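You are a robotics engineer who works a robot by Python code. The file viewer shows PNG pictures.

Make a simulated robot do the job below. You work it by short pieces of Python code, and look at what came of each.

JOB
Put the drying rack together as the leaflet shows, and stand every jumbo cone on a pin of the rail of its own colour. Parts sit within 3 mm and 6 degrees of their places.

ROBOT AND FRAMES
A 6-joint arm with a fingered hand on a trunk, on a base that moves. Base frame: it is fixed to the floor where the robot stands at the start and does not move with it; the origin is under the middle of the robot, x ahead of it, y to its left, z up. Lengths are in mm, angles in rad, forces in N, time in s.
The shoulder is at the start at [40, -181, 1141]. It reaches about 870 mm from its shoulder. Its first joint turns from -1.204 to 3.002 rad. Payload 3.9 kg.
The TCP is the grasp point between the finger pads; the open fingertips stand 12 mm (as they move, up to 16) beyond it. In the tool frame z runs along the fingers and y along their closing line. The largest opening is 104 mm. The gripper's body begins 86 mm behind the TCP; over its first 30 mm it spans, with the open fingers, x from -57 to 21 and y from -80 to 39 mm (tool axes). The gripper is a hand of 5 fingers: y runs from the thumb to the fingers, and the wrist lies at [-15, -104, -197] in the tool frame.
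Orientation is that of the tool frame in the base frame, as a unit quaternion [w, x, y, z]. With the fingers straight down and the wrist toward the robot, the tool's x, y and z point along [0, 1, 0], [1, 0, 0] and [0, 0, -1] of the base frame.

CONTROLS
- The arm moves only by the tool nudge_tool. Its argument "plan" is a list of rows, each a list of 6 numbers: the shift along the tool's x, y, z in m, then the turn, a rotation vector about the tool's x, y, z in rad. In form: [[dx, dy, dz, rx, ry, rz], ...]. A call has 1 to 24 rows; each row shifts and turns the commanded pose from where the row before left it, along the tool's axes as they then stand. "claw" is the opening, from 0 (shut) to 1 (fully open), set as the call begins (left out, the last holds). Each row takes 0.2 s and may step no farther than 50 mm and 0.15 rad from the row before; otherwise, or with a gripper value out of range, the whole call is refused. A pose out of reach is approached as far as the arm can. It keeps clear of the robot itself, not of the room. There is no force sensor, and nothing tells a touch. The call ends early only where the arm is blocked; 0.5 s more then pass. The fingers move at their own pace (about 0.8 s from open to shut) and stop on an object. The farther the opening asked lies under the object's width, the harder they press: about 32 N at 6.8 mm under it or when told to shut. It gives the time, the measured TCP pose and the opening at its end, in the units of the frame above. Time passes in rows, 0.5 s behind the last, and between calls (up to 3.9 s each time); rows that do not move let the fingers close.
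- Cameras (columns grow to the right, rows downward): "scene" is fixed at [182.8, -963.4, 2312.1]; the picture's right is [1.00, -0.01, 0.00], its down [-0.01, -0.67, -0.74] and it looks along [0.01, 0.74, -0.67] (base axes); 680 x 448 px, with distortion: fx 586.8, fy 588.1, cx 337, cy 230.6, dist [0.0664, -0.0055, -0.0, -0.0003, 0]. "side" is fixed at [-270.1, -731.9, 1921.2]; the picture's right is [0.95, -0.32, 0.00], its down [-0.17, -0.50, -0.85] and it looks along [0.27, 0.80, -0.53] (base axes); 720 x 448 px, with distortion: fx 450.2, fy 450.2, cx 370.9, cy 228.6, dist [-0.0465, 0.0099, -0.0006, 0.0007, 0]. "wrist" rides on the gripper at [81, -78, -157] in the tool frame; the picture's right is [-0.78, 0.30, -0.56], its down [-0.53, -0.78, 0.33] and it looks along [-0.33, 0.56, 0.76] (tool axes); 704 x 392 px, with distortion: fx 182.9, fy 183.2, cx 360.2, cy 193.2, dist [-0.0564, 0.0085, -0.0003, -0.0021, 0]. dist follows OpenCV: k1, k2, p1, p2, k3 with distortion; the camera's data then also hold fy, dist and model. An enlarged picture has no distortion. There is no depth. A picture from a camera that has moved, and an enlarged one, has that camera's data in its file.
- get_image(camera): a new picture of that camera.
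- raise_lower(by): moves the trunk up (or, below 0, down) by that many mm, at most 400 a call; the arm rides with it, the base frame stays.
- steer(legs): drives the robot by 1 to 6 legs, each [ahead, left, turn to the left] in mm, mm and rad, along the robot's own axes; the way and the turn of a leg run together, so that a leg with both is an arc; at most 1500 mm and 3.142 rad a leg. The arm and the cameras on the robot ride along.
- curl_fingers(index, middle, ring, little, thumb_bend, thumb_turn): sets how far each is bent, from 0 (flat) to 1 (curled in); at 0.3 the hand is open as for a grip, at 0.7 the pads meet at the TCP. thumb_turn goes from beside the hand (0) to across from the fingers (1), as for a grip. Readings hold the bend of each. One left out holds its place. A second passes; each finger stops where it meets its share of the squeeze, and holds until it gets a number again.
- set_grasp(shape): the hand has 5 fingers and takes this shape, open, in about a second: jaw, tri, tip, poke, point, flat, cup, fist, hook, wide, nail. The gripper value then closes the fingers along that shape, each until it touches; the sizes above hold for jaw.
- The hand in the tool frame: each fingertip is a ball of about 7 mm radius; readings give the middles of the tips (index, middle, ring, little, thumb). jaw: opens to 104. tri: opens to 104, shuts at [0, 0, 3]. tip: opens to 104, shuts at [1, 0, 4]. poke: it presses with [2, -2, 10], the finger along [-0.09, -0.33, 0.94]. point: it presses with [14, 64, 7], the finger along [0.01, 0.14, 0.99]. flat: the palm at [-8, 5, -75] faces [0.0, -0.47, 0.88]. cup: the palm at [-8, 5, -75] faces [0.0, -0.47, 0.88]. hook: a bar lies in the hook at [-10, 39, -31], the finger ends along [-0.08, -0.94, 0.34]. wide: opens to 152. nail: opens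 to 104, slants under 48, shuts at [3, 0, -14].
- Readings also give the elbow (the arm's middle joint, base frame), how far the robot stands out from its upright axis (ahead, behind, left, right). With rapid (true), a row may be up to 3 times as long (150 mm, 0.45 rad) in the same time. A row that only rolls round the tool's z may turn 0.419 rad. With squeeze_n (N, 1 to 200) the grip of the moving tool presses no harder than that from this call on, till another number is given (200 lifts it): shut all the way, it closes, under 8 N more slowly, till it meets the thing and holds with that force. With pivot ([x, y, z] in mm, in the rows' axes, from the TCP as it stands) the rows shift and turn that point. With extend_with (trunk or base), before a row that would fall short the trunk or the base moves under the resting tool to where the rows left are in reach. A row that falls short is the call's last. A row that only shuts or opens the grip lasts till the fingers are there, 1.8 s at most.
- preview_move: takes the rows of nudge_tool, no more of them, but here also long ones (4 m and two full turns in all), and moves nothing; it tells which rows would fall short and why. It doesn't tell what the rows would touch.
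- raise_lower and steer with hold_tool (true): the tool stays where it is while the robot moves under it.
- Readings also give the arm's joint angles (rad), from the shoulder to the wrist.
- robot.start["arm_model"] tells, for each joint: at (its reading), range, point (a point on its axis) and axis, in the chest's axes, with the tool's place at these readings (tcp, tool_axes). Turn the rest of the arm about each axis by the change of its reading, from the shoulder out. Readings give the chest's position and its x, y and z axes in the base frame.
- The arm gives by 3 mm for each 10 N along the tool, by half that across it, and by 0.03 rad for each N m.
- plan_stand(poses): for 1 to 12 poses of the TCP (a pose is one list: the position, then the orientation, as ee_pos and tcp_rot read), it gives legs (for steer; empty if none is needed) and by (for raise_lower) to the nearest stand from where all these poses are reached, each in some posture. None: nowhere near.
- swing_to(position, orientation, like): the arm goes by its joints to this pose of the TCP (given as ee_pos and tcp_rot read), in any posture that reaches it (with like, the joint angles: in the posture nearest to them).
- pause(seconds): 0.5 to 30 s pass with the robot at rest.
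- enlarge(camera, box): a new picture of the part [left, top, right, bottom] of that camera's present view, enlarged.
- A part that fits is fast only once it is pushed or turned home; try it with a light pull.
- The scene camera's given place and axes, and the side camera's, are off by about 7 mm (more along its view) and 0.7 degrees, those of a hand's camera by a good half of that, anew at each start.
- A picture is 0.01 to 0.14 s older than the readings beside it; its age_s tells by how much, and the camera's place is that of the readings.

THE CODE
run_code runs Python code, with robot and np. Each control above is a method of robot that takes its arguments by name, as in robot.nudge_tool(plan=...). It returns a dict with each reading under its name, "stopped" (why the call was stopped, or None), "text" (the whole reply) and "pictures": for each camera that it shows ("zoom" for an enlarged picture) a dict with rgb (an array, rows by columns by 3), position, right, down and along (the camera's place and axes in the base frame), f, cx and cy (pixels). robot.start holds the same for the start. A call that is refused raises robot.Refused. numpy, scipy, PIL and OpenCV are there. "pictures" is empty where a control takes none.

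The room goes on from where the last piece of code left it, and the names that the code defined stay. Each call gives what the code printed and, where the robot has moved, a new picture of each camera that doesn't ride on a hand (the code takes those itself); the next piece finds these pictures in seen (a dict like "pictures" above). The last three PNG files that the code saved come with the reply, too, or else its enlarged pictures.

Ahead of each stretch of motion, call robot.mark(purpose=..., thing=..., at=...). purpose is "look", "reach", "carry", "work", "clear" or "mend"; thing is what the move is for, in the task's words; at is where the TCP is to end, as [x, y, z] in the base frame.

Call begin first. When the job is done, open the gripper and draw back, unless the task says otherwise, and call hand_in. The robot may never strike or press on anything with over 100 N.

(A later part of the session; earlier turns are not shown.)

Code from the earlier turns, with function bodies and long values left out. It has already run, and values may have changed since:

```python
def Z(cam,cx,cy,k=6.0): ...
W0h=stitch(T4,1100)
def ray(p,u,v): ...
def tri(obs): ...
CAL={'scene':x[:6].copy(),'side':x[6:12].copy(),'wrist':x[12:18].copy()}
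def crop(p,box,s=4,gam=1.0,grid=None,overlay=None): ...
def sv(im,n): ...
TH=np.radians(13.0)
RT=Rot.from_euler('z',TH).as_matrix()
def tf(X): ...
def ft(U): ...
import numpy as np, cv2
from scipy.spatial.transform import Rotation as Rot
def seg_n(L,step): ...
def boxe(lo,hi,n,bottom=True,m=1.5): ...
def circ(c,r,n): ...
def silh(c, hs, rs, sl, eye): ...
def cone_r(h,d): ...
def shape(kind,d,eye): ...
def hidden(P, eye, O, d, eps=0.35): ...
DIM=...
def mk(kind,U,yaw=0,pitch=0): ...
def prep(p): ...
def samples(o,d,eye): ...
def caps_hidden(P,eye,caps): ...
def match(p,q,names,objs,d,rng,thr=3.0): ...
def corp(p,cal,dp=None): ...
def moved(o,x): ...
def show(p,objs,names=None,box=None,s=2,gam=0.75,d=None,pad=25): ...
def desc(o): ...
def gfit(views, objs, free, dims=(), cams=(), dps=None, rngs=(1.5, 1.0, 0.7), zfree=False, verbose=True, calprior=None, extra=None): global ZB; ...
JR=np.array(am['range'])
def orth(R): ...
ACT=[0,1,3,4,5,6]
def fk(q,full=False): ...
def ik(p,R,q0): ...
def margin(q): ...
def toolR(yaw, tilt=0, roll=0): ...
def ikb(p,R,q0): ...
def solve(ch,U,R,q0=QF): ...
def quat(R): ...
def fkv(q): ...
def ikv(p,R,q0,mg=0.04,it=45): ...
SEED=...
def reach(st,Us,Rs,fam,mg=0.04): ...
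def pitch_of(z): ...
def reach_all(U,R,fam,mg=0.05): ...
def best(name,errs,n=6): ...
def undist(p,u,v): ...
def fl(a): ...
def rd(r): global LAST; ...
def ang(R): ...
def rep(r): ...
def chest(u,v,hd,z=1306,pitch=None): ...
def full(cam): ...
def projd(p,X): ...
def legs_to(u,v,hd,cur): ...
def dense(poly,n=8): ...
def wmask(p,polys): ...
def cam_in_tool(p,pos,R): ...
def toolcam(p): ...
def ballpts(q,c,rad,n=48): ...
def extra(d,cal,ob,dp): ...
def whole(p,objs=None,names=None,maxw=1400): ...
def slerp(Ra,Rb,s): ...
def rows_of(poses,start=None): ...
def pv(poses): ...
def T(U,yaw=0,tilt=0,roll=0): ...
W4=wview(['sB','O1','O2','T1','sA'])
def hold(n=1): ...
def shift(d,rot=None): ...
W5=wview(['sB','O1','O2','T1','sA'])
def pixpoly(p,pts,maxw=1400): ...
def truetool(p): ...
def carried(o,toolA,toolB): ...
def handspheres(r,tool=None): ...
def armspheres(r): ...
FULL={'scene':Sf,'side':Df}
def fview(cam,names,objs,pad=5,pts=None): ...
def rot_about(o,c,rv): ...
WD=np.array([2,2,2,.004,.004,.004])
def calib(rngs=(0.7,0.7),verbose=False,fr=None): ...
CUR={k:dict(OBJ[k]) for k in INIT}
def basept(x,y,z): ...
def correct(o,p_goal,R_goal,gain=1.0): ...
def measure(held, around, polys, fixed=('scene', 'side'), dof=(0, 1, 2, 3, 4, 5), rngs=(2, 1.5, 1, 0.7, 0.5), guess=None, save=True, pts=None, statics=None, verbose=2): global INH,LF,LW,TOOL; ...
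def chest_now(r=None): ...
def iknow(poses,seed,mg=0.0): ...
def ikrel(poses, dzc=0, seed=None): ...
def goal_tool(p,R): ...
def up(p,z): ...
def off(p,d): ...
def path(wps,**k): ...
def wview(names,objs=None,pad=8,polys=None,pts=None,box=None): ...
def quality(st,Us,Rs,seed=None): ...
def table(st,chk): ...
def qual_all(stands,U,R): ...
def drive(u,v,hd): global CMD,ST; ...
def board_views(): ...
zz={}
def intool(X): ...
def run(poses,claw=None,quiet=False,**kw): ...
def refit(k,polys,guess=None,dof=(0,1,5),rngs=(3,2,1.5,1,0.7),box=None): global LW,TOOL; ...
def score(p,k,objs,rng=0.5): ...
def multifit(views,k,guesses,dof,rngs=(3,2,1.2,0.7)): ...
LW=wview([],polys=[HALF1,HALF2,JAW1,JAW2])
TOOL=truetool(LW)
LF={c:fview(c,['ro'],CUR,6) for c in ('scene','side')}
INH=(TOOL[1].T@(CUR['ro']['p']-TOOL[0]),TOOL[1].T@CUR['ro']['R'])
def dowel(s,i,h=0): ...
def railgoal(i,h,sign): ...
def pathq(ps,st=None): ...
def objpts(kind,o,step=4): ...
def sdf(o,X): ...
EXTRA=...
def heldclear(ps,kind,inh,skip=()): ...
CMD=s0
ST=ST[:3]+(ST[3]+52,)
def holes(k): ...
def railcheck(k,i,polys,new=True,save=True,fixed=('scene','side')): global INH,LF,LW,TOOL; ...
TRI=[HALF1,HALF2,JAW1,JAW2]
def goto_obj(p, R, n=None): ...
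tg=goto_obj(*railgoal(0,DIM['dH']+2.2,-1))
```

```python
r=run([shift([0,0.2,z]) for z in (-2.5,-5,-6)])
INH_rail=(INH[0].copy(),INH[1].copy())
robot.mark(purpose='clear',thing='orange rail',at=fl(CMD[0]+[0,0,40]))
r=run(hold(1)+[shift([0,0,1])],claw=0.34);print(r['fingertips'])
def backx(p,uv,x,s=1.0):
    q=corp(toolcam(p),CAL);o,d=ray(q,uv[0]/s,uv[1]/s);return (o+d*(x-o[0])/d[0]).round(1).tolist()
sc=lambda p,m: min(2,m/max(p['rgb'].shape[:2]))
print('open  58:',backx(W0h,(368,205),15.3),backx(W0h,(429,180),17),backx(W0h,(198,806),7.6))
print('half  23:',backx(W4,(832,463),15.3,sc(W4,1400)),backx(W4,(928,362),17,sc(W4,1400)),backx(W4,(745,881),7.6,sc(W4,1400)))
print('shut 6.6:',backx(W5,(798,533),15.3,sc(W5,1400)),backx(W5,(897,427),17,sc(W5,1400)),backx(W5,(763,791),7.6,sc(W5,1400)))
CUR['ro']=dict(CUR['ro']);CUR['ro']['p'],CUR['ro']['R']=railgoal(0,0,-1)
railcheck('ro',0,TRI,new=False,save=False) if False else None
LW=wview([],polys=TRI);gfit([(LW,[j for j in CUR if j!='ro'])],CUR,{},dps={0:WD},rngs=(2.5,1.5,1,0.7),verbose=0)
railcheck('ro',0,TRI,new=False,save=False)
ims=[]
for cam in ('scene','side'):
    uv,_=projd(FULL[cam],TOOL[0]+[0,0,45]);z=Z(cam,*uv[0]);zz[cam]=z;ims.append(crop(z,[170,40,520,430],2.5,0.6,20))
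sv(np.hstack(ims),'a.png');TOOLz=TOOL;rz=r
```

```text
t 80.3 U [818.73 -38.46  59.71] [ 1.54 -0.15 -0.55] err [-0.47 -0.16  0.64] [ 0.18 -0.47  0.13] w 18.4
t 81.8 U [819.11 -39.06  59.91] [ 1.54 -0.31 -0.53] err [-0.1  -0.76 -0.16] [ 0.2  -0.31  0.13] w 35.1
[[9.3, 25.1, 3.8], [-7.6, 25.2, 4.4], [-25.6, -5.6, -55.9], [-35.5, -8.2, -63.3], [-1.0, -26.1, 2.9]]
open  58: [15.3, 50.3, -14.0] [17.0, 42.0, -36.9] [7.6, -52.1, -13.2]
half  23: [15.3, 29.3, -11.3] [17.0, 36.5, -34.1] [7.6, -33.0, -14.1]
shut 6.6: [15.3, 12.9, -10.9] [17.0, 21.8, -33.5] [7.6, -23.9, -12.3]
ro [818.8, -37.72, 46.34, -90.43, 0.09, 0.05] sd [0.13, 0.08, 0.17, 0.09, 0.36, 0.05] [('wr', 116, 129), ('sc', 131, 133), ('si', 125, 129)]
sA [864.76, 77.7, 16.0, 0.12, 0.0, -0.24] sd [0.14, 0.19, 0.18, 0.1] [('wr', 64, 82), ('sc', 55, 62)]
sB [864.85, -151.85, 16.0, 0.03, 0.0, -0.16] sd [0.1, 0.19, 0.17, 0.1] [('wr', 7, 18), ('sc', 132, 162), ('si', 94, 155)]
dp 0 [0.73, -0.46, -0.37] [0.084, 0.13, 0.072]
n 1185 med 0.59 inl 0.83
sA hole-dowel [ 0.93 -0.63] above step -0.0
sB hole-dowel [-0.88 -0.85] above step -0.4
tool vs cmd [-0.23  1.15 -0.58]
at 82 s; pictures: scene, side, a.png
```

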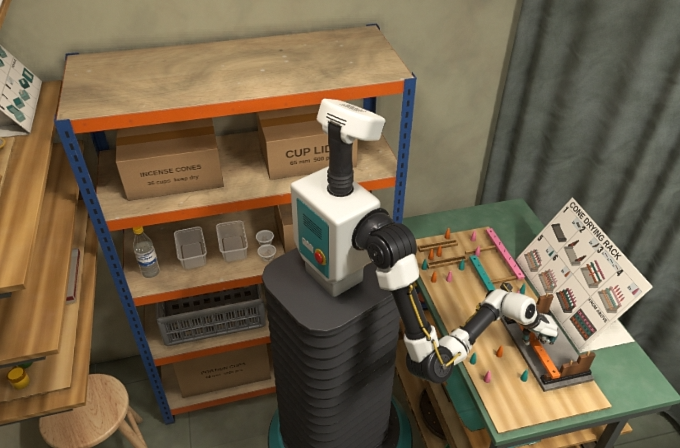

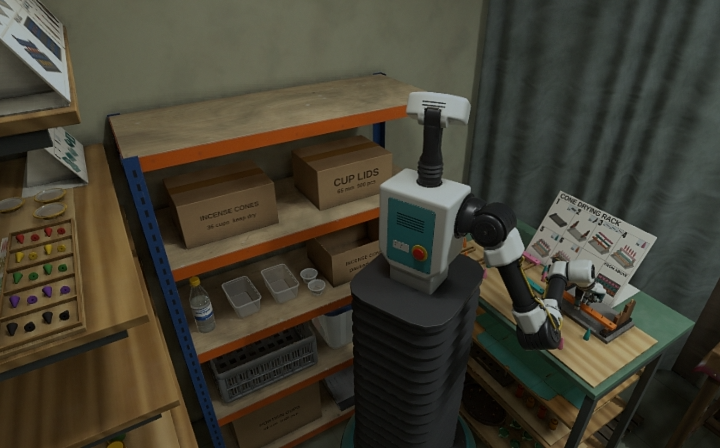

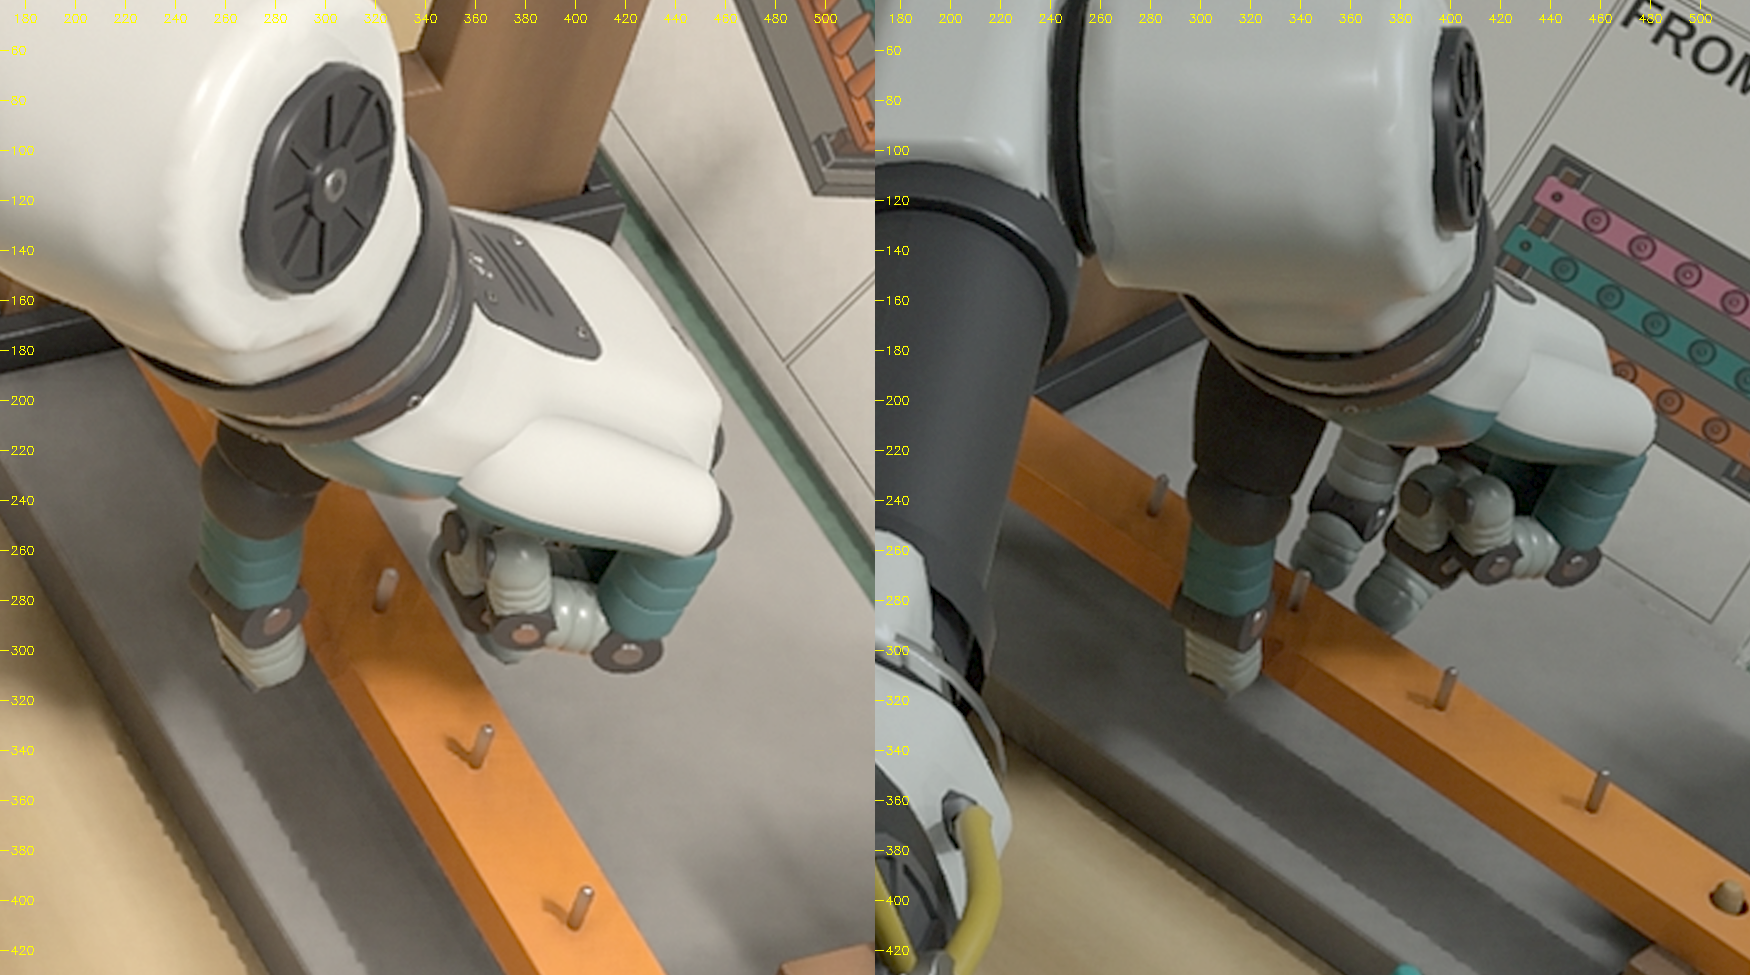

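```python
qs,qd=corp(zz['scene'],CAL),corp(zz['side'],CAL)
for n,a,b in [('littlePIP',(420.8,300.8),(449.2,266)),('littleDIP',(379.2,293.6),(418.8,266.4)),('thumbIP',(280.8,288),(323.2,288.8)),('thumbMCP',(272,233),(316,238)),('nail',(273,316),(311,319))]:
    X,e=tri([(qs,*a),(qd,*b)]);print(n,intool(X),e)
def handmodel(yf,yt,shape_='tri'):
    S_=[]
    def chain(pts,rads,n=4):
        for a,b,ra,rb in zip(pts[:-1],pts[1:],rads[:-1],rads[1:]):
            for s in np.linspace(0,1,n): S_.append(np.r_[np.array(a,float)*(1-s)+np.array(b,float)*s,ra*(1-s)+rb*s])
    I=lambda xs,ys: float(np.interp(yf,xs,ys));xs=[6,17,24,58];x0=8.5 if shape_=='tri' else 1.5
    chain([(x0,yf,4),(x0+1,yf+I(xs,[7,9.5,8,-7.5]),-11),(x0+2,yf+I(xs,[15.5,17,14,-16]),-34),(11,24,-74)],[7.2,8.5,9.5,12]);S_.append(np.array([x0,yf+1,9.5,3.5]))
    if shape_=='tri':
        chain([(-8.5,yf,4),(-8.5,yf+I(xs,[11,13,12,-2]),-8),(-8.5,yf+I(xs,[21,23,21,-4]),-31),(-9,27,-72)],[7.2,8.5,9.5,12]);S_.append(np.array([-8.5,yf+1,9.5,3.5]))
    else: chain([(-10,-6,-52),(-10,-3,-33),(-9,20,-27),(-9,27,-72)],[7.2,8.5,9.5,12])
    chain([(-25,-6,-52),(-27,-3,-33),(-28,19,-28),(-28,25,-72)],[7.2,8.5,9.5,12]);chain([(-36,-8,-58),(-41,-1,-42),(-45,17,-38),(-46,20,-74)],[7,8,9,11])
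    a=float(np.interp(-yt,[8,25,59],[-10,-9,7]));b=float(np.interp(-yt,[8,25,59],[-24,-20,10]))
    chain([(0,yt,2.7),(0,yt+a,-13),(1,yt+b,-41),(2,-32,-90)],[8,10,13,22]);S_.append(np.array([0,yt-2,11,3.3]))
    chain([(-16,8,-105),(-16,-30,-125),(-15,-70,-155),(-15,-104,-197)],[32,38,42,55],3);S_.append(np.array([81,-78,-157,24]));S_.append(np.array([88,-89,-172,22]))
    return np.array(S_)
def handclear(ps,w,shape_='tri',skip=(),n=4,HM=None,objs=None):
    HM=handmodel(w/2+7,-w/2-8,shape_) if HM is None else HM;out={}
    for k,o in {**(objs or CUR),**EXTRA}.items():
        if k in skip: continue
        idx=[i for i,(p,R) in enumerate(ps) if k in('board','leaf','post') or np.linalg.norm(o['p']-p)<300]
        if not idx: continue
        X=np.vstack([HM[:,:3]@ps[i][1].T+ps[i][0] for i in idx]);dd=(sdf(o,X).reshape(len(idx),-1)-HM[:,3]);j=np.unravel_index(dd.argmin(),dd.shape);out[k]=(round(float(dd.min()),1),idx[j[0]],HM[j[1],:3].round(0).tolist())
    return sorted(out.items(),key=lambda x:x[1][0])[:n]
def recheck(ks,dof=(0,1),cams=('scene',)):
    vs=[fview(c,ks,CUR,6) for c in cams];old={k:CUR[k] for k in ks}
    ob=dict(CUR);gfit([(p,ks) for p in vs],ob,{k:list(dof) for k in ks},rngs=(1.5,0.8),verbose=0)
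    for k in ks: print(k,'moved',RT.T@(ob[k]['p']-old[k]['p']),'score',[round(score(p,k,ob),2) for p in vs])
    return vs
vs=recheck(['rt','rp'],(0,1,5))
FLIP=Rot.from_euler('z',np.pi).as_matrix()
def railgrasp(k,along=0,depth=4.0):
    o=CUR[k];R=o['R']@Rot.from_euler('z',-90,degrees=True).as_matrix()@RT.T@toolR(2.0,1.0,0)
    return (o['p']+o['R']@[along,0,DIM['rH']-depth+3.5],R)
CMD=TOOL;g=railgrasp('rt',-5,3.8);print(tf(g[0]),ang(g[1]),handclear([g],34,skip=['rt']))
c0=CMD;ps=path([off(c0,[0,0,22]),off(c0,[-10,35,42]),off(g,[0,-110,72]),up(g,48),up(g,19)],vmax=46,acc=18,alat=22,blend=18,v0=14,v1=8)
print(pathq(ps),handclear(ps,34))
```

```text
littlePIP [-51.76  14.33 -41.9 ] [0.1, 0.1]
littleDIP [-44.39  -5.24 -45.49] [0.2, 0.2]
thumbIP [ -8.73 -31.9  -15.5 ] [0.1, 0.1]
thumbMCP [ -0.37 -40.79 -52.1 ] [0.3, 0.3]
nail [ -5.27 -27.69  12.69] [0.1, 0.1]
rt moved [-0.04 -0.09  0.  ] score [0.86]
rp moved [-0.01 -0.04  0.  ] score [0.93]
[807.14 236.41  22.01] [3.12 1.26 4.9 ] [('b1', (2.5, 0, [8.0, 25.0, 10.0])), ('board', (7.2, 0, [0.0, -27.0, 11.0])), ('P4', (44.8, 0, [-45.0, 17.0, -38.0])), ('T3', (56.0, 0, [-8.0, 45.0, -31.0]))]
n=11 err 0 sv 79 margin 0.16 q4 1.51..1.93 maxdq 0.15 [('ro', (9.9, 0, [8.0, 24.0, 4.0])), ('sA', (9.9, 4, [-8.0, 25.0, 10.0])), ('rt', (12.0, 10, [8.0, 24.0, 4.0])), ('b1', (18.9, 10, [8.0, 25.0, 10.0]))]
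at 82 s; pictures: 508_zoom.png, 509_zoom.png
```

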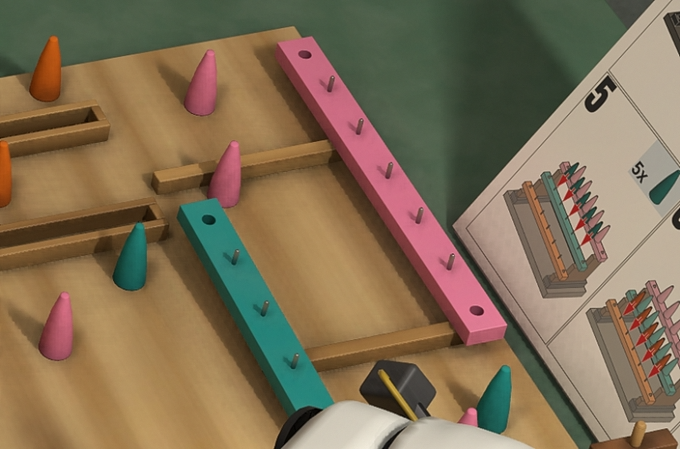

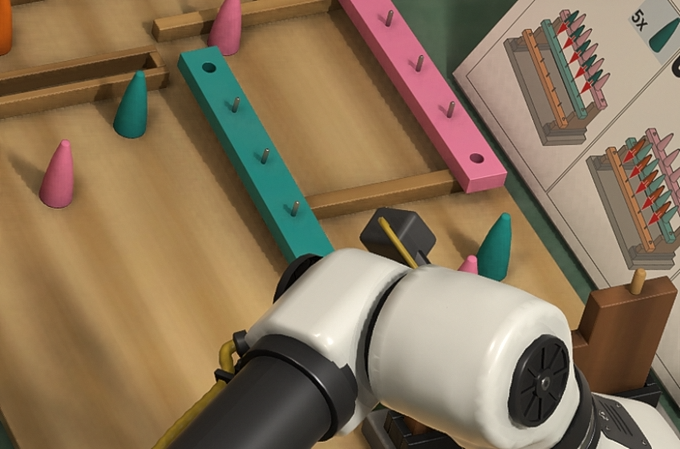

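```python
robot.mark(purpose='reach',thing='teal rail',at=fl(g[0]))
r=run(ps)
refit('rt',TRI,dof=(0,1,5),rngs=(1.5,1,0.7))
g=railgrasp('rt',-5.5,3.8);CMD=TOOL
r=run([(CMD[0]+(g[0]-CMD[0])*[s1,s1,s2],g[1]) for s1,s2 in ((0.9,0.35),(1,0.8),(1,1.0))])
p,R=rd(r)
if abs((p-g[0])[2])<2.5:
    r=run(hold(2),claw=0,squeeze_n=20);print(r['fingertips'])
refit('rt',TRI,dof=range(6),rngs=(2,1.5,1,0.7));INH=(TOOL[1].T@(CUR['rt']['p']-TOOL[0]),TOOL[1].T@CUR['rt']['R']);print(INH[0]);sv(whole(LW,CUR,maxw=900),'a.png')
```

```text
t 84.0 U [809.17 197.95  78.41] [2.83 1.01 4.93] err [  2.03 -38.46  37.4 ] [ 0.02  0.24 -0.29] w 35.0
!! out of reach, approached as far as the arm can: row 8 (row 8: the arm would meet the robot's body; short by 13.0 mm and 0.0 rad)
rt [807.11, 242.0, 11.24, 91.33, -4.9, -0.09] sd [0.06, 0.1, 0.07] [('wr', 113, 133)]
n 122 med 0.39 inl 0.93
tool [808.37 199.91  78.62] [2.94 0.8  4.85] vs cmd [  1.22 -36.5   37.61]
t 84.9 U [809.57 202.37  75.81] [2.82 1.11 5.  ] err [  2.33 -33.18  53.84] [ 0.1   0.16 -0.4 ] w 35.0
!! out of reach, approached as far as the arm can: row 1 (row 1: the arm would meet the robot's body; short by 36.0 mm and 0.0 rad)
rt [806.82, 241.91, 11.82, 91.16, -4.49, 0.51] sd [0.19, 0.12, 0.44, 0.38, 0.56, 0.15] [('wr', 114, 134)]
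n 125 med 0.4 inl 0.91
tool [809.01 202.73  76.86] [2.93 0.87 4.99] vs cmd [  1.77 -32.83  54.89]
[33.44 -1.19 68.2 ]
at 85 s; pictures: scene, side, a.png
```

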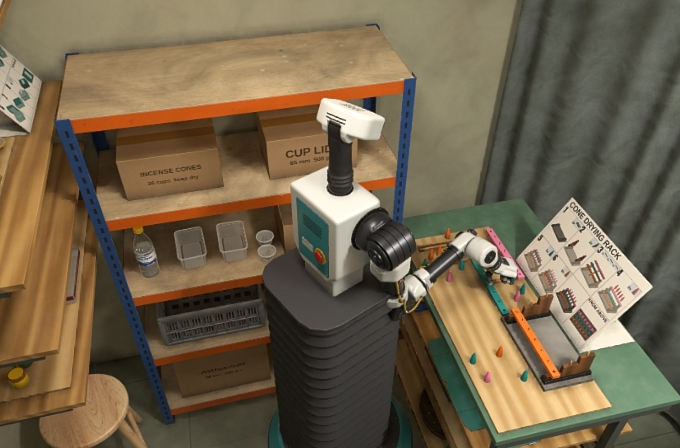

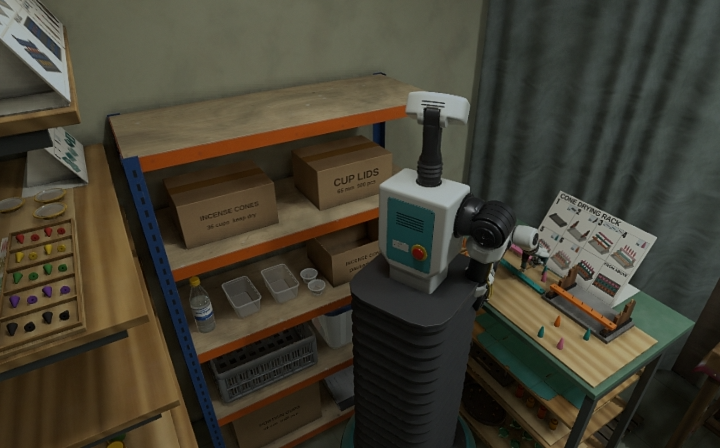

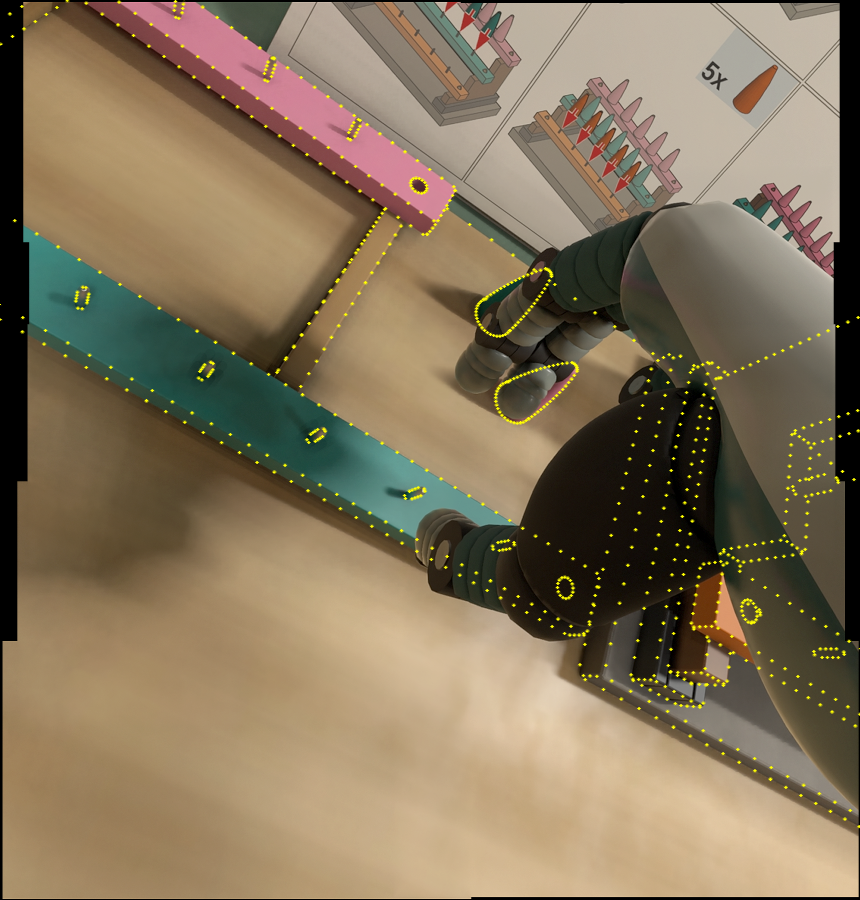

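```python
CUR['rt']=mk('rail',[807.1,242.0,11.24],91.3,-4.9)
print(r['text']);CMD=TOOL;g=railgrasp('rt',-5.5,3.8)
print(pv([g]))
def elbow_rel(st,poses):
    q,e,s,m=quality(st,[tf(p) for p,R in poses],[R for p,R in poses]);_,_,ps_,_=fkv(q);return q,ps_[:,2],ps_[:,3]
for z in (1320,1260):
    q,el,fo=elbow_rel(ST[:3]+(z,),[TOOL,g,railgrasp('rp',0,4)]);print(z,q,el,fo,sep='\n')
print(fkv(np.array([[0.367,-0.124,1.566,0.391,-1.522,-0.867],[0.616,-0.23,1.297,0.415,-1.553,-0.949]]))[2][:,2])
```

```text
time: 84.9
ee_pos: [743.3, 379.3, 883.1]
tcp_rot: [-0.029, 0.602, 0.797, 0.034]
grip_width: 35.0
shape: tri
bend: [0.56, 0.56, 0.95, 0.96, 0.56, 1.0]
fingertips: [[8.1, 25.2, 4.5], [-7.6, 25.2, 4.4], [-24.7, -6.2, -55.5], [-36.4, -8.1, -61.3], [-1.0, -26.1, 2.9]]
joint angles: [0.192, -0.171, 0.0, 1.689, -0.326, -1.223, 0.372]
elbow: [377.1, 197.3, 1005.6]
out of reach, approached as far as the arm can: row 1 (row 1: the arm would meet the robot's body; short by 36.0 mm and 0.0 rad)
joints allow a turn about the tool's z of: [0.0, -2.443]
trunk travel left (down, up): [-423.0, 34.0]
robot x, y, heading: [218.3, 236.4, 0.637]
stands out: [565.0, 316.0, 284.0, 293.0]
chest position: [196.5, 216.3, 1321.1]
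chest axes: [[0.8035, 0.5953, -0.0044], [-0.5953, 0.8035, 0.0017], [0.0046, 0.0012, 1.0]]
would fall short: row 1, 2 (row 1: the arm would meet the robot's body; short by 61.0 mm and 0.0 rad; no clear posture reaches the last pose from here; it does with the base 0.0 mm ahead and 100.0 to the left; it does with the tool turned by [-0.07, 0.244, 0.017] rad about the base axes; with extend_with the robot looks for a place from which the rows are in reach)
fingertips at the last pose, as now bent (base frame): [[754.0, 425.0, 826.0], [759.0, 410.0, 825.0], [733.0, 380.0, 882.0], [735.0, 368.0, 888.0], [707.0, 403.0, 826.0]]
1320
[[ 0.2  -0.17  1.67 -0.31 -1.22  0.38]
 [ 0.2  -0.22  1.46 -0.4  -1.02  0.45]
 [ 1.03 -0.24  0.35 -0.83 -0.59  1.14]]
[[ 131.86 -124.42 -312.96]
 [ 132.53 -107.44 -309.4 ]
 [ 329.13  -98.98 -139.22]]
[[ 233.29 -121.22 -312.75]
 [ 231.59  -98.83 -329.63]
 [ 416.1   -74.88 -185.63]]
1260
[[ 0.27 -0.19  1.84 -0.33 -1.41  0.31]
 [ 0.24 -0.26  1.66 -0.4  -1.21  0.36]
 [ 0.89 -0.28  0.54 -0.65 -0.91  0.82]]
[[ 155.28 -115.02 -303.25]
 [ 144.45  -94.07 -302.17]
 [ 304.55  -85.92 -175.28]]
[[ 253.73 -114.44 -278.65]
 [ 245.69  -88.86 -297.68]
 [ 393.47  -58.57 -215.81]]
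[[ 184.64 -137.82 -294.32]
 [ 249.44 -103.17 -244.27]]
at 85 s; pictures: scene, side
```

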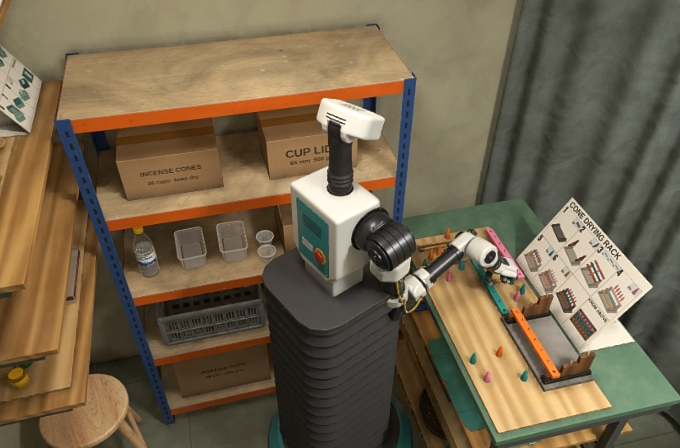

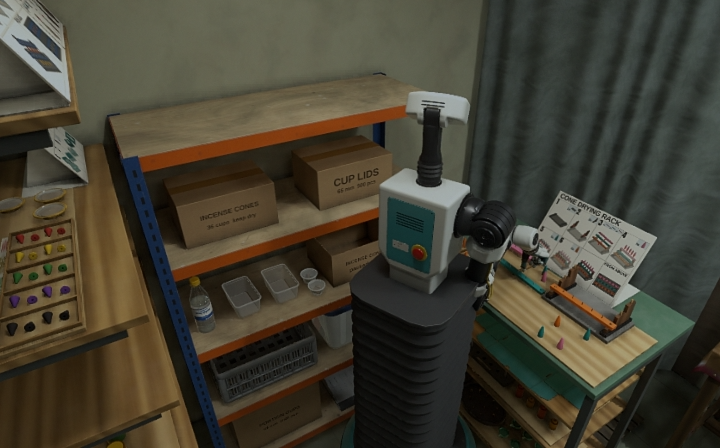

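```python
cp,cR=chest_now();qa=np.array(LAST['joint angles'])[ACT];pp,RR,_,_=fkv(qa[None]);dP=TOOL[0]-(cR@pp[0]+cp)
def pose_of(q): pp,RR,ps_,_=fkv(np.array(q)[None]);return (cR@pp[0]+cp+dP,cR@RR[0]),ps_[0]
def okq(q2,q1,q4):
    safe=[pose_of([0.55,0.0,1.6,-0.3,-1.3,0.3])[0],pose_of([0.6,q2,q4,-0.3,-1.3,0.3])[0]];p,ps_=pose_of([q1,q2,q4,-0.3,-1.3,0.3])
    t=robot.preview_move(plan=rows_of(safe+[p],start=TOOL))['text'];return t.startswith('every'),t[:110],ps_
BND=[]
for q2 in (-0.36,-0.25,-0.15,-0.05,0.08,0.2,0.35):
  for q4 in (1.25,1.9):
    lo,hi=-0.6,0.6
    for it in range(6):
        m=(lo+hi)/2;ok,t,ps_=okq(q2,m,q4)
        if ok: hi=m
        else: lo=m;tt=t
    BND.append((q2,q4,hi));print(q2,q4,round(hi,2),okq(q2,hi,q4)[2][2].round(0),tt[24:90])
```

```text
-0.36 1.25 0.6 [ 238.  -62. -237.]  3 (row 2: the arm would meet the robot's body; short by 109.0 mm 
-0.36 1.9 0.6 [ 238.  -62. -237.]  3 (row 2: the arm would meet the robot's body; short by 60.0 mm a
-0.25 1.25 0.6 [ 245.  -97. -246.] (row 3: the arm would meet the robot's body; short by 5.0 mm and 0
-0.25 1.9 0.6 [ 245.  -97. -246.] (row 3: the arm would meet the robot's body; short by 10.0 mm and 
-0.15 1.25 0.15 [ 117. -129. -318.] (row 3: the arm would meet the robot's body; short by 11.0 mm and 
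-0.15 1.9 0.21 [ 135. -129. -313.] (row 3: the arm would meet the robot's body; short by 90.0 mm and 
-0.05 1.25 0.07 [  93. -162. -326.] (row 3: the arm would meet the robot's body; short by 10.0 mm and 
-0.05 1.9 0.07 [  93. -162. -326.] (row 3: the arm would meet the robot's body; short by 9.0 mm and 0
0.08 1.25 -0.58 [-117. -205. -291.] (row 3: the arm would meet the robot's body; short by 9.0 mm and 0
0.08 1.9 -0.58 [-117. -205. -291.] (row 3: the arm would meet the robot's body; short by 9.0 mm and 0
0.2 1.25 -0.58 [-114. -244. -286.] (row 3: the arm would meet the robot's body; short by 9.0 mm and 0
0.2 1.9 -0.58 [-114. -244. -286.] (row 3: the arm would meet the robot's body; short by 9.0 mm and 0
0.35 1.25 -0.58 [-107. -292. -275.] (row 3: the arm would meet the robot's body; short by 9.0 mm and 0
0.35 1.9 -0.58 [-107. -292. -275.] (row 3: the arm would meet the robot's body; short by 9.0 mm and 0
at 85 s; pictures: scene, side
```

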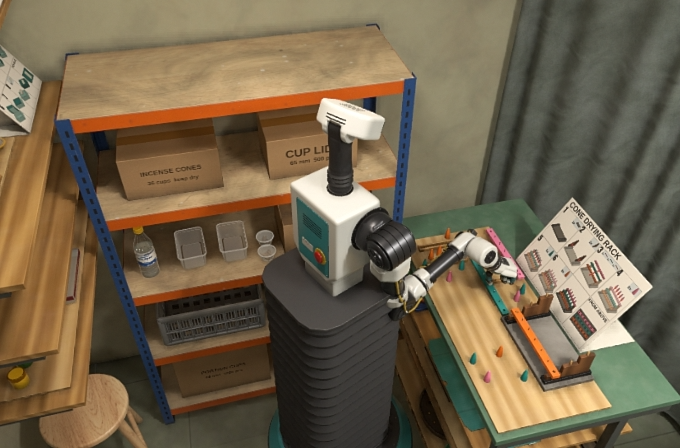

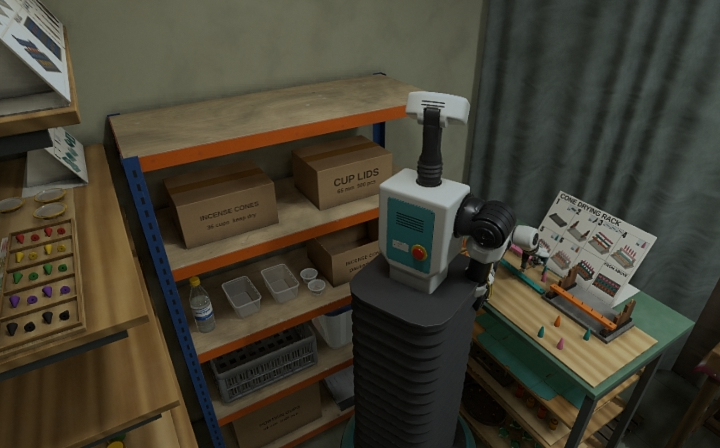

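```python
def okq(q2,q1,q4=1.3):
    safe=[pose_of([0.55,0.0,1.5,-0.3,-1.3,0.3])[0],pose_of([1.0,-0.1,q4,-0.3,-1.3,0.3])[0],pose_of([max(q1,0.9),q2,q4,-0.3,-1.3,0.3])[0]];p,ps_=pose_of([q1,q2,q4,-0.3,-1.3,0.3])
    t=robot.preview_move(plan=rows_of(safe+[p],start=TOOL))['text'];return t.startswith('every'),t[:110],ps_
for q2 in (0.0,-0.1,-0.18,-0.21,-0.24,-0.27,-0.31,-0.35):
    lo,hi=-0.6,1.4;tt=''
    for it in range(7):
        m=(lo+hi)/2;ok,t,ps_=okq(q2,m)
        if ok: hi=m
        else: lo=m;tt=t
    print(q2,round(hi,2),okq(q2,hi)[2][2].round(0),tt[17:90])
```

```text
0.0 0.01 [  72. -179. -329.]  row 4 (row 4: the arm would meet the robot's body; short by 4.0 mm and 0
-0.1 0.15 [ 118. -146. -320.]  row 4 (row 4: the arm would meet the robot's body; short by 20.0 mm and 
-0.18 0.37 [ 184. -119. -292.]  row 4 (row 4: the arm would meet the robot's body; short by 33.0 mm and 
-0.21 0.46 [ 210. -110. -275.]  row 4 (row 4: the arm would meet the robot's body; short by 19.0 mm and 
-0.24 0.56 [ 234. -100. -256.]  row 4 (row 4: the arm would meet the robot's body; short by 8.0 mm and 0
-0.27 0.65 [ 256.  -90. -234.]  row 4 (row 4: the arm would meet the robot's body; short by 18.0 mm and 
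-0.31 0.81 [ 287.  -78. -195.]  row 4 (row 4: the arm would meet the robot's body; short by 18.0 mm and 
-0.35 0.99 [ 316.  -65. -143.]  row 3 (row 3: the arm would meet the robot's body; short by 4.0 mm and 0
at 85 s; pictures: scene, side
```

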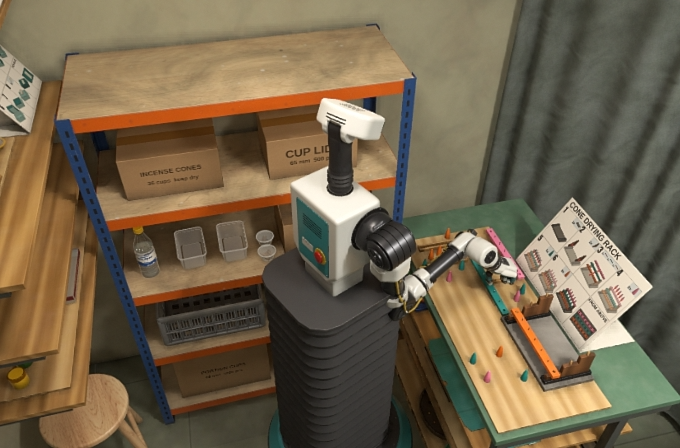

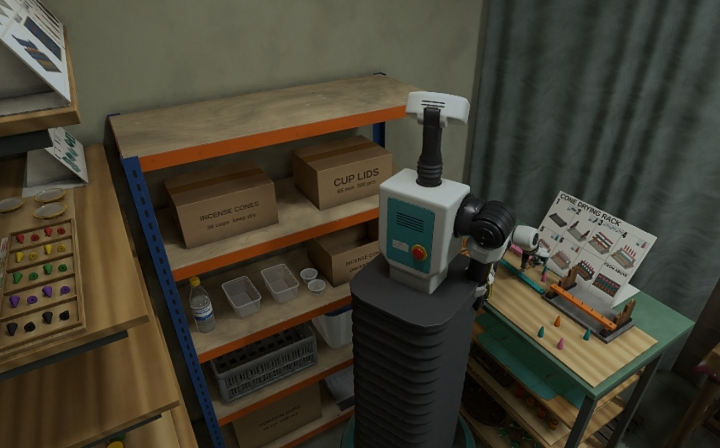

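```python
def q2min(q1): return np.interp(q1,[-0.7,-0.1,0.01,0.07,0.15,0.21,0.37,0.46,0.56,0.65,0.81,0.99,1.2],[0.08,0.05,0,-0.05,-0.1,-0.14,-0.18,-0.21,-0.24,-0.27,-0.31,-0.35,-0.38])
def marg(q): return np.minimum(np.minimum(q-JR[ACT,0],JR[ACT,1]-q).min(1),q[:,1]-q2min(q[:,0]))
def svs(q):
    pp,_,ps_,ax=fkv(q);J=np.concatenate([np.cross(ax,pp[:,None]-ps_),200*ax],2);return np.linalg.svd(J,compute_uv=False)[:,-1]
def quality(st,Us,Rs,seed=None):
    cp,cR=chest(*st);p=(np.array([ft(U) for U in Us])-cp)@cR;R=cR.T@np.array(Rs)
    q,e,_=ikv(p,R,SEED['F'] if seed is None else seed,0.0,it=70);return q,e,svs(q),marg(q)
def qual_all(stands,U,R):
    ch=[chest(*s) for s in stands];p=np.array([(ft(U)-c[0])@c[1] for c in ch]);RR=np.array([c[1].T@R for c in ch])
    q,e,_=ikv(p,RR,SEED['F'],0.0,it=45);return np.where(e>1,-np.minimum(e,50),np.minimum(svs(q),marg(q)*700))
stands=[(u,v,h,z) for u in (215,232,250,266) for v in (181,) for h in range(24,38,1) for z in (1245,1260,1275,1290,1305,1320)]
gp=railgrasp('rp',0,4)
chk={'rt':(tf(g[0]),g[1]),'rth':(tf(g[0])+[0,0,60],g[1]),'kt':([865,-37,88],toolR(2)),'kth':([835,-37,120],toolR(2)),'rp':(tf(gp[0]),gp[1]),'rph':(tf(gp[0])+[0,0,70],gp[1]),'kp':([911,-37,118],toolR(2)),'kph':([911,-37,152],toolR(2))}
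QR=np.array([qual_all(stands,*v) for v in chk.values()]);print(list(chk))
for i in np.argsort(-QR.min(0))[:10]: print(stands[i],QR[:,i].round(0))
```

```text
['rt', 'rth', 'kt', 'kth', 'rp', 'rph', 'kp', 'kph']
(232, 181, 27, 1245) [22. 25. 60. 30. 35. 62. 70. 64.]
(250, 181, 30, 1290) [28. 32. 60. 17. 30. 65. 67. 57.]
(232, 181, 29, 1260) [48. 52. 57. 17. 31. 62. 67. 59.]
(232, 181, 28, 1245) [35. 39. 55. 15. 40. 65. 66. 59.]
(250, 181, 29, 1275) [19. 19. 57. 10. 41. 69. 66. 56.]
(232, 181, 26, 1245) [10. 12. 65. 39. 29. 59. 74. 68.]
(250, 181, 28, 1275) [ 7.  5. 62. 28. 36. 66. 70. 61.]
(266, 181, 32, 1320) [ 4. 11. 61. 12. 28. 67. 66. 52.]
(250, 181, 28, 1260) [ 5.  5. 54.  0. 49. 72. 64. 56.]
(215, 181, 30, 1245) [89. 98. 52. -5. -1. 58. 64. 57.]
at 85 s; pictures: none, as the robot has not moved
```

```python
def drive(u,v,hd,hold_tool=False):
    global CMD,ST
    b=LAST['robot x, y, heading'];w=(RT@[u,v,0])[:2];th=TH+np.radians(hd)-b[2];c,s=np.cos(b[2]),np.sin(b[2]);d=np.array([[c,s],[-s,c]])@(w-b[:2])
    V=np.array([[np.sin(th),-(1-np.cos(th))],[1-np.cos(th),np.sin(th)]])/th if abs(th)>1e-4 else np.eye(2);a=np.linalg.solve(V,d)
    kw={'hold_tool':True} if hold_tool else {}
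    r=robot.steer(legs=[[float(a[0]),float(a[1]),float(th)]],**kw);return after_body(r)
def after_body(r):
    global CMD,ST
    p,R=rd(r);b=r['robot x, y, heading'];bu=tf([b[0],b[1],0]);ST=(bu[0],bu[1],np.degrees(b[2]-TH),r['chest position'][2]);CMD=truetool(full('wrist'))
    print('t',r['time'],'stand',np.round(ST,1),'U',tf(CMD[0]),ang(CMD[1]),'q',r['joint angles'],r['stopped'],[l for l in r['text'].split('\n') if any(w in l for w in ('reach','short','block','bump'))]);return r
r=drive(235,180,28.7,True)
r=after_body(robot.raise_lower(by=-60,hold_tool=True))
def go(ps,**k):
    t=pv(ps)
    if not t.startswith('every'): raise Exception('preview: '+t[:400])
    return run(ps,**k)
refit('rt',TRI,dof=(0,1,5),rngs=(1.5,1,0.7));CMD=TOOL;g=railgrasp('rt',-5.5,3.8)
ps=path([up(g,36),up(g,16)],vmax=25,acc=12,alat=16,blend=10,v0=12,v1=8);print(pathq(ps+[g]),handclear(ps,35),pv(ps+[g])[:200])
```

```text
t 86.4 stand [ 239.3  178.7   28.6 1321.3] U [809.83 202.92  75.78] [2.92 0.98 5.02] q [0.216, -0.017, 0.0, 1.66, -0.236, -1.239, 0.48] None []
t 87.9 stand [ 239.3  178.7   28.6 1259.4] U [809.28 203.77  77.2 ] [3.02 1.03 5.07] q [0.286, -0.021, 0.0, 1.813, -0.229, -1.435, 0.433] None []
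rt [807.09, 241.96, 11.24, 91.29, -4.9, 0.0] sd [0.06, 0.1, 0.06] [('wr', 115, 139)]
n 125 med 0.48 inl 0.92
tool [810.04 203.49  77.86] [3.03 0.98 5.11] vs cmd [ 0.76 -0.28  0.66]
n=6 err 0 sv 96 margin 0.04 q4 1.65..1.80 maxdq 0.05 [('rt', (10.1, 4, [8.0, 24.0, 4.0])), ('b1', (16.2, 4, [8.0, 26.0, 10.0])), ('board', (23.1, 4, [0.0, -28.0, 11.0])), ('P4', (49.0, 0, [-8.0, 36.0, -8.0]))] every row is in reach
fingertips at the last pose, as now bent (base frame): [[755.0, 425.0, 824.0], [760.0, 410.0, 823.0], [734.0, 379.0, 880.0], [736.0, 368.0, 886.0], [709.0, 403.0, 824.0]]
at 88 s; pictures: scene, side, 713_zoom.png, 714_zoom.png, 715_zoom.png
```

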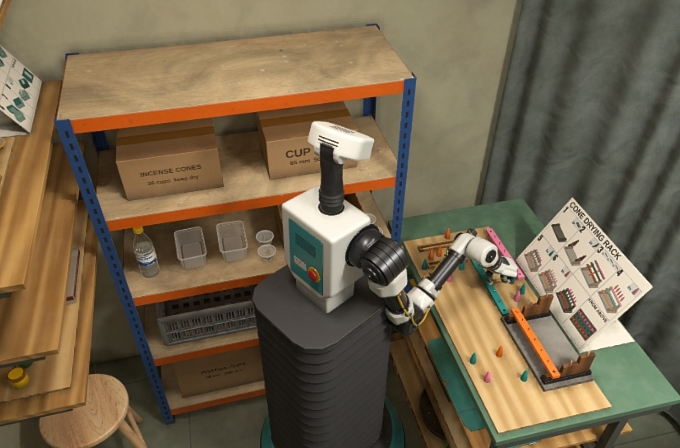

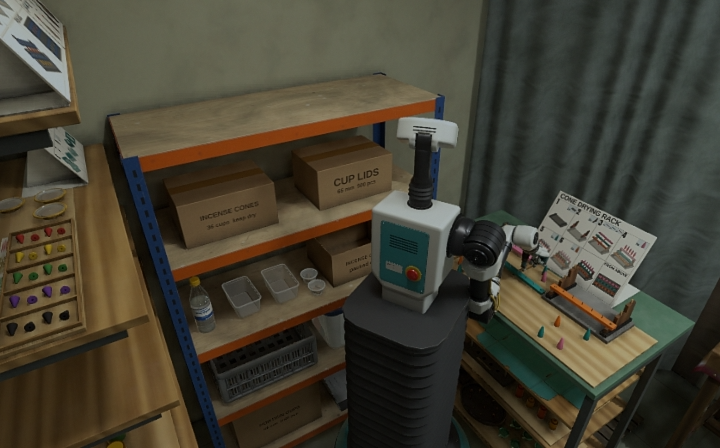

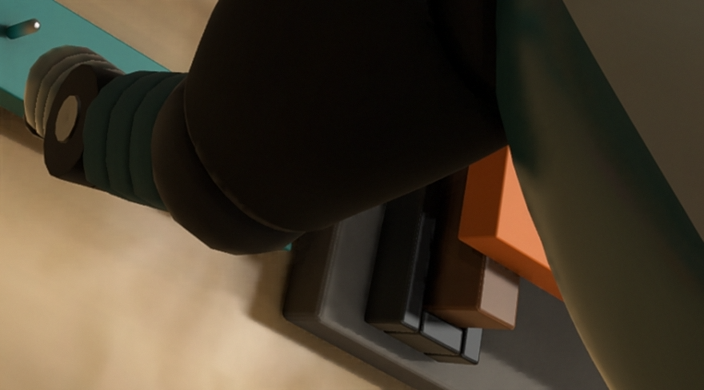

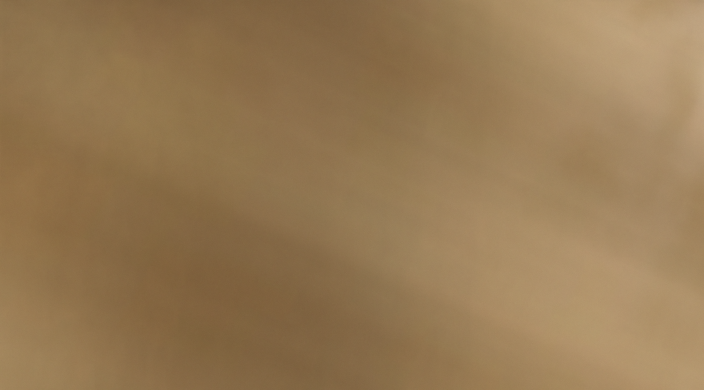

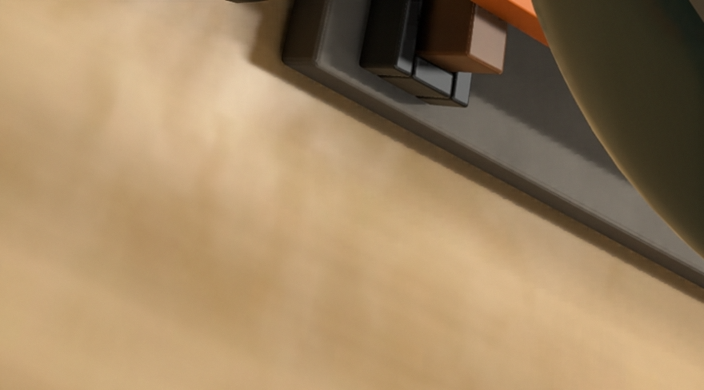

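```python
ps=path([up(g,32),g],vmax=25,acc=12,alat=16,blend=10,v0=12,v1=5)
r=go(ps);p,R=rd(r)
if np.linalg.norm(p-g[0])<3.5:
    r=run(hold(2),claw=0,squeeze_n=20);print(r['fingertips'])
refit('rt',TRI,dof=range(6),rngs=(2,1.5,1,0.7));INH=(TOOL[1].T@(CUR['rt']['p']-TOOL[0]),TOOL[1].T@CUR['rt']['R']);print(INH[0]);sv(whole(LW,CUR,maxw=800),'a.png')
G0=goal_tool(*railgoal(1,DIM['dH']+7,1));print(tf(G0[0]),ang(G0[1]))
ps=path([(TOOL[0]+RT@[0,0,50],slerp(TOOL[1],G0[1],0.4)),(ft([822,205,114]),G0[1]),(ft([840,70,116]),G0[1]),(G0[0]+RT@[-3,12,3],G0[1]),G0],start=TOOL,vmax=38,acc=11,alat=14,blend=18,v0=7,v1=6)
print(pathq(ps),heldclear(ps,'rail',INH,['rt','b1','board']),handclear(ps,21,skip=['rt','b1','board']))
```

```text
t 89.3 U [807.25 234.11  19.81] [2.82 1.27 4.98] err [ 0.01 -1.42 -2.16] [ 0.09 -0.09 -0.38] w 35.0
t 91.1 U [807.31 233.89  19.91] [2.97 1.34 4.89] err [ 0.07 -1.63 -2.06] [-0.   -0.17 -0.22] w 18.0
[[8.4, 16.6, 3.3], [-11.0, 14.6, 3.0], [-24.4, -7.5, -61.3], [-36.8, -5.8, -68.5], [0.0, -17.9, 3.2]]
rt [806.5, 241.69, 11.52, 91.24, -3.59, 0.03] sd [0.29, 0.12, 0.57, 0.36, 0.57, 0.17] [('wr', 111, 120)]
n 120 med 0.34 inl 0.92
tool [806.87 235.1   20.12] [2.99 1.25 4.83] vs cmd [-0.37 -0.42 -1.85]
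[ 5.85 -0.21  9.12]
[865.03 -42.86 107.81] [1.85 1.16 1.24]
n=14 err 0 sv 43 margin 0.03 q4 1.66..1.96 maxdq 0.18 [('base', (9.4, 0)), ('sA', (11.0, 13)), ('sB', (11.0, 13)), ('ro', (15.5, 2))] [('sA', (11.3, 8, [8.0, 18.0, 10.0])), ('ro', (31.9, 10, [0.0, -20.0, 11.0])), ('P4', (46.9, 0, [-45.0, 17.0, -38.0])), ('sB', (60.4, 13, [-45.0, 17.0, -38.0]))]
at 91 s; pictures: scene, side, a.png
```

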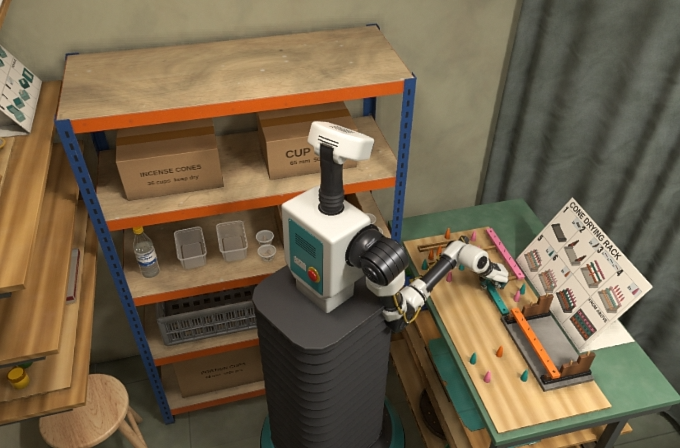

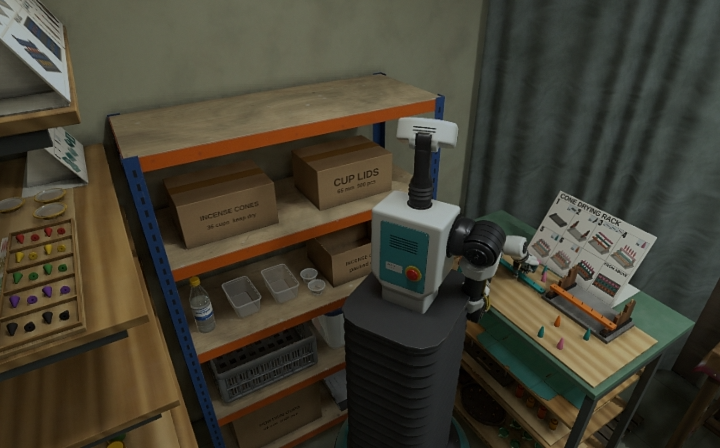

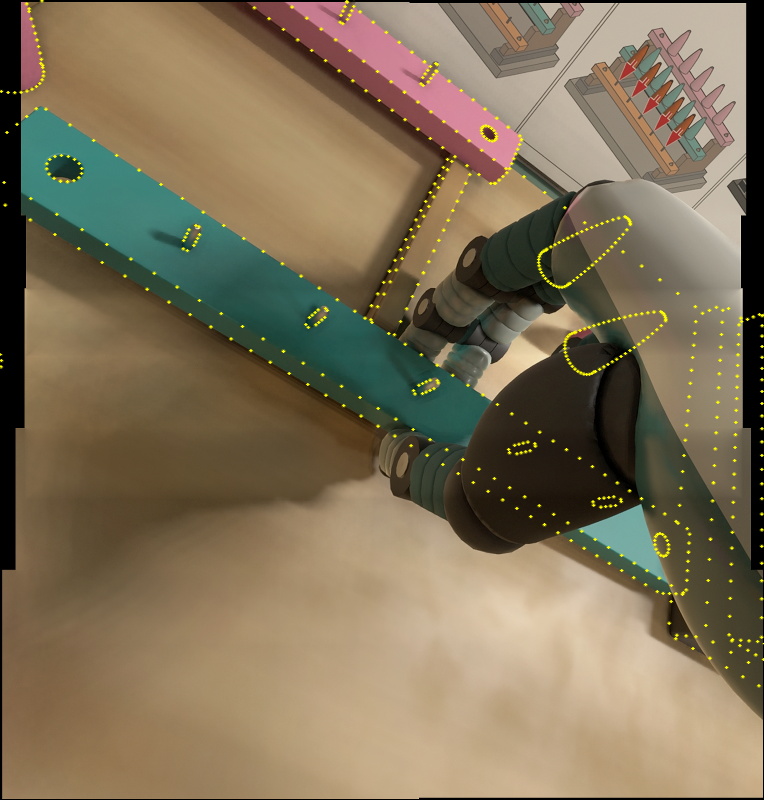

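```python
robot.mark(purpose='carry',thing='teal rail',at=fl(goal_tool(*railgoal(1,0,1))[0]))
CMD=TOOL
ps=path([(TOOL[0]+RT@[0,0,50],slerp(TOOL[1],G0[1],0.4)),(ft([822,205,114]),G0[1]),(ft([840,70,116]),G0[1]),off(G0,[-9,4,3])],vmax=38,acc=11,alat=14,blend=18,v0=7,v1=6);print(pathq(ps))
r=go(ps);print(r['fingertips'])
t0=truetool(full('wrist'));LW=wview([],polys=TRI);gfit([(LW,[j for j in CUR if j!='rt'])],{k:v for k,v in CUR.items() if k!='rt'},{},dps={0:WD},rngs=(2.5,1.5,1,0.7),verbose=0);TOOL=truetool(LW)
o=dict(kind='rail',p=TOOL[0]+TOOL[1]@INH[0],R=TOOL[1]@INH[1]);CUR['rt']=o
multifit([LW],'rt',[rot_about(o,TOOL[0],rv) for rv in ([0,0,0],[0,0,-2],[0,0,2],[2,0,0],[-2,0,0],[0,0,-4])],range(6))
railcheck('rt',1,TRI,new=False,save=False);sv(whole(LW,CUR,maxw=900),'a.png');sv(show(LF['scene'],CUR,['rt','sA','sB'],s=1.5),'b.png')
```

```text
n=14 err 0 sv 37 margin 0.03 q4 1.66..1.96 maxdq 0.18
t 94.2 U [855.83 -38.71 111.21] [2.1  1.16 1.32] err [-0.2   0.15  0.4 ] [0.08 0.01 0.25] w 17.2
[[9.4, 14.4, 4.2], [-8.8, 15.1, 3.9], [-25.1, -5.6, -64.6], [-37.2, -5.9, -71.0], [0.0, -17.9, 3.2]]
rt scores [np.float64(0.89)] [854.7, -30.59, 102.93, 90.61, -0.67, -0.19]
rt [854.68, -30.51, 102.88, 90.61, -0.65, -0.0] sd [0.13, 0.09, 0.17, 0.08, 0.36, 0.06] [('wr', 115, 121), ('sc', 120, 121), ('si', 111, 127)]
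sA [864.44, 77.04, 16.0, 0.39, 0.0, -0.73] sd [0.13, 0.22, 0.17, 0.12] [('wr', 89, 111), ('si', 21, 39)]
sB [864.92, -151.66, 16.0, -0.02, 0.0, -0.1] sd [0.07, 0.19, 0.17, 0.1] [('wr', 43, 58), ('sc', 121, 156), ('si', 87, 144)]
dp 0 [-0.56, -1.0, -0.26] [0.285, 0.145, -0.079]
n 1235 med 0.59 inl 0.86
sA hole-dowel [-10.99   6.38] above step 27.9
sB hole-dowel [-9.01  6.16] above step 25.3
tool vs cmd [-1.14  2.34  1.43]
at 94 s; pictures: scene, side, a.png, b.png
```

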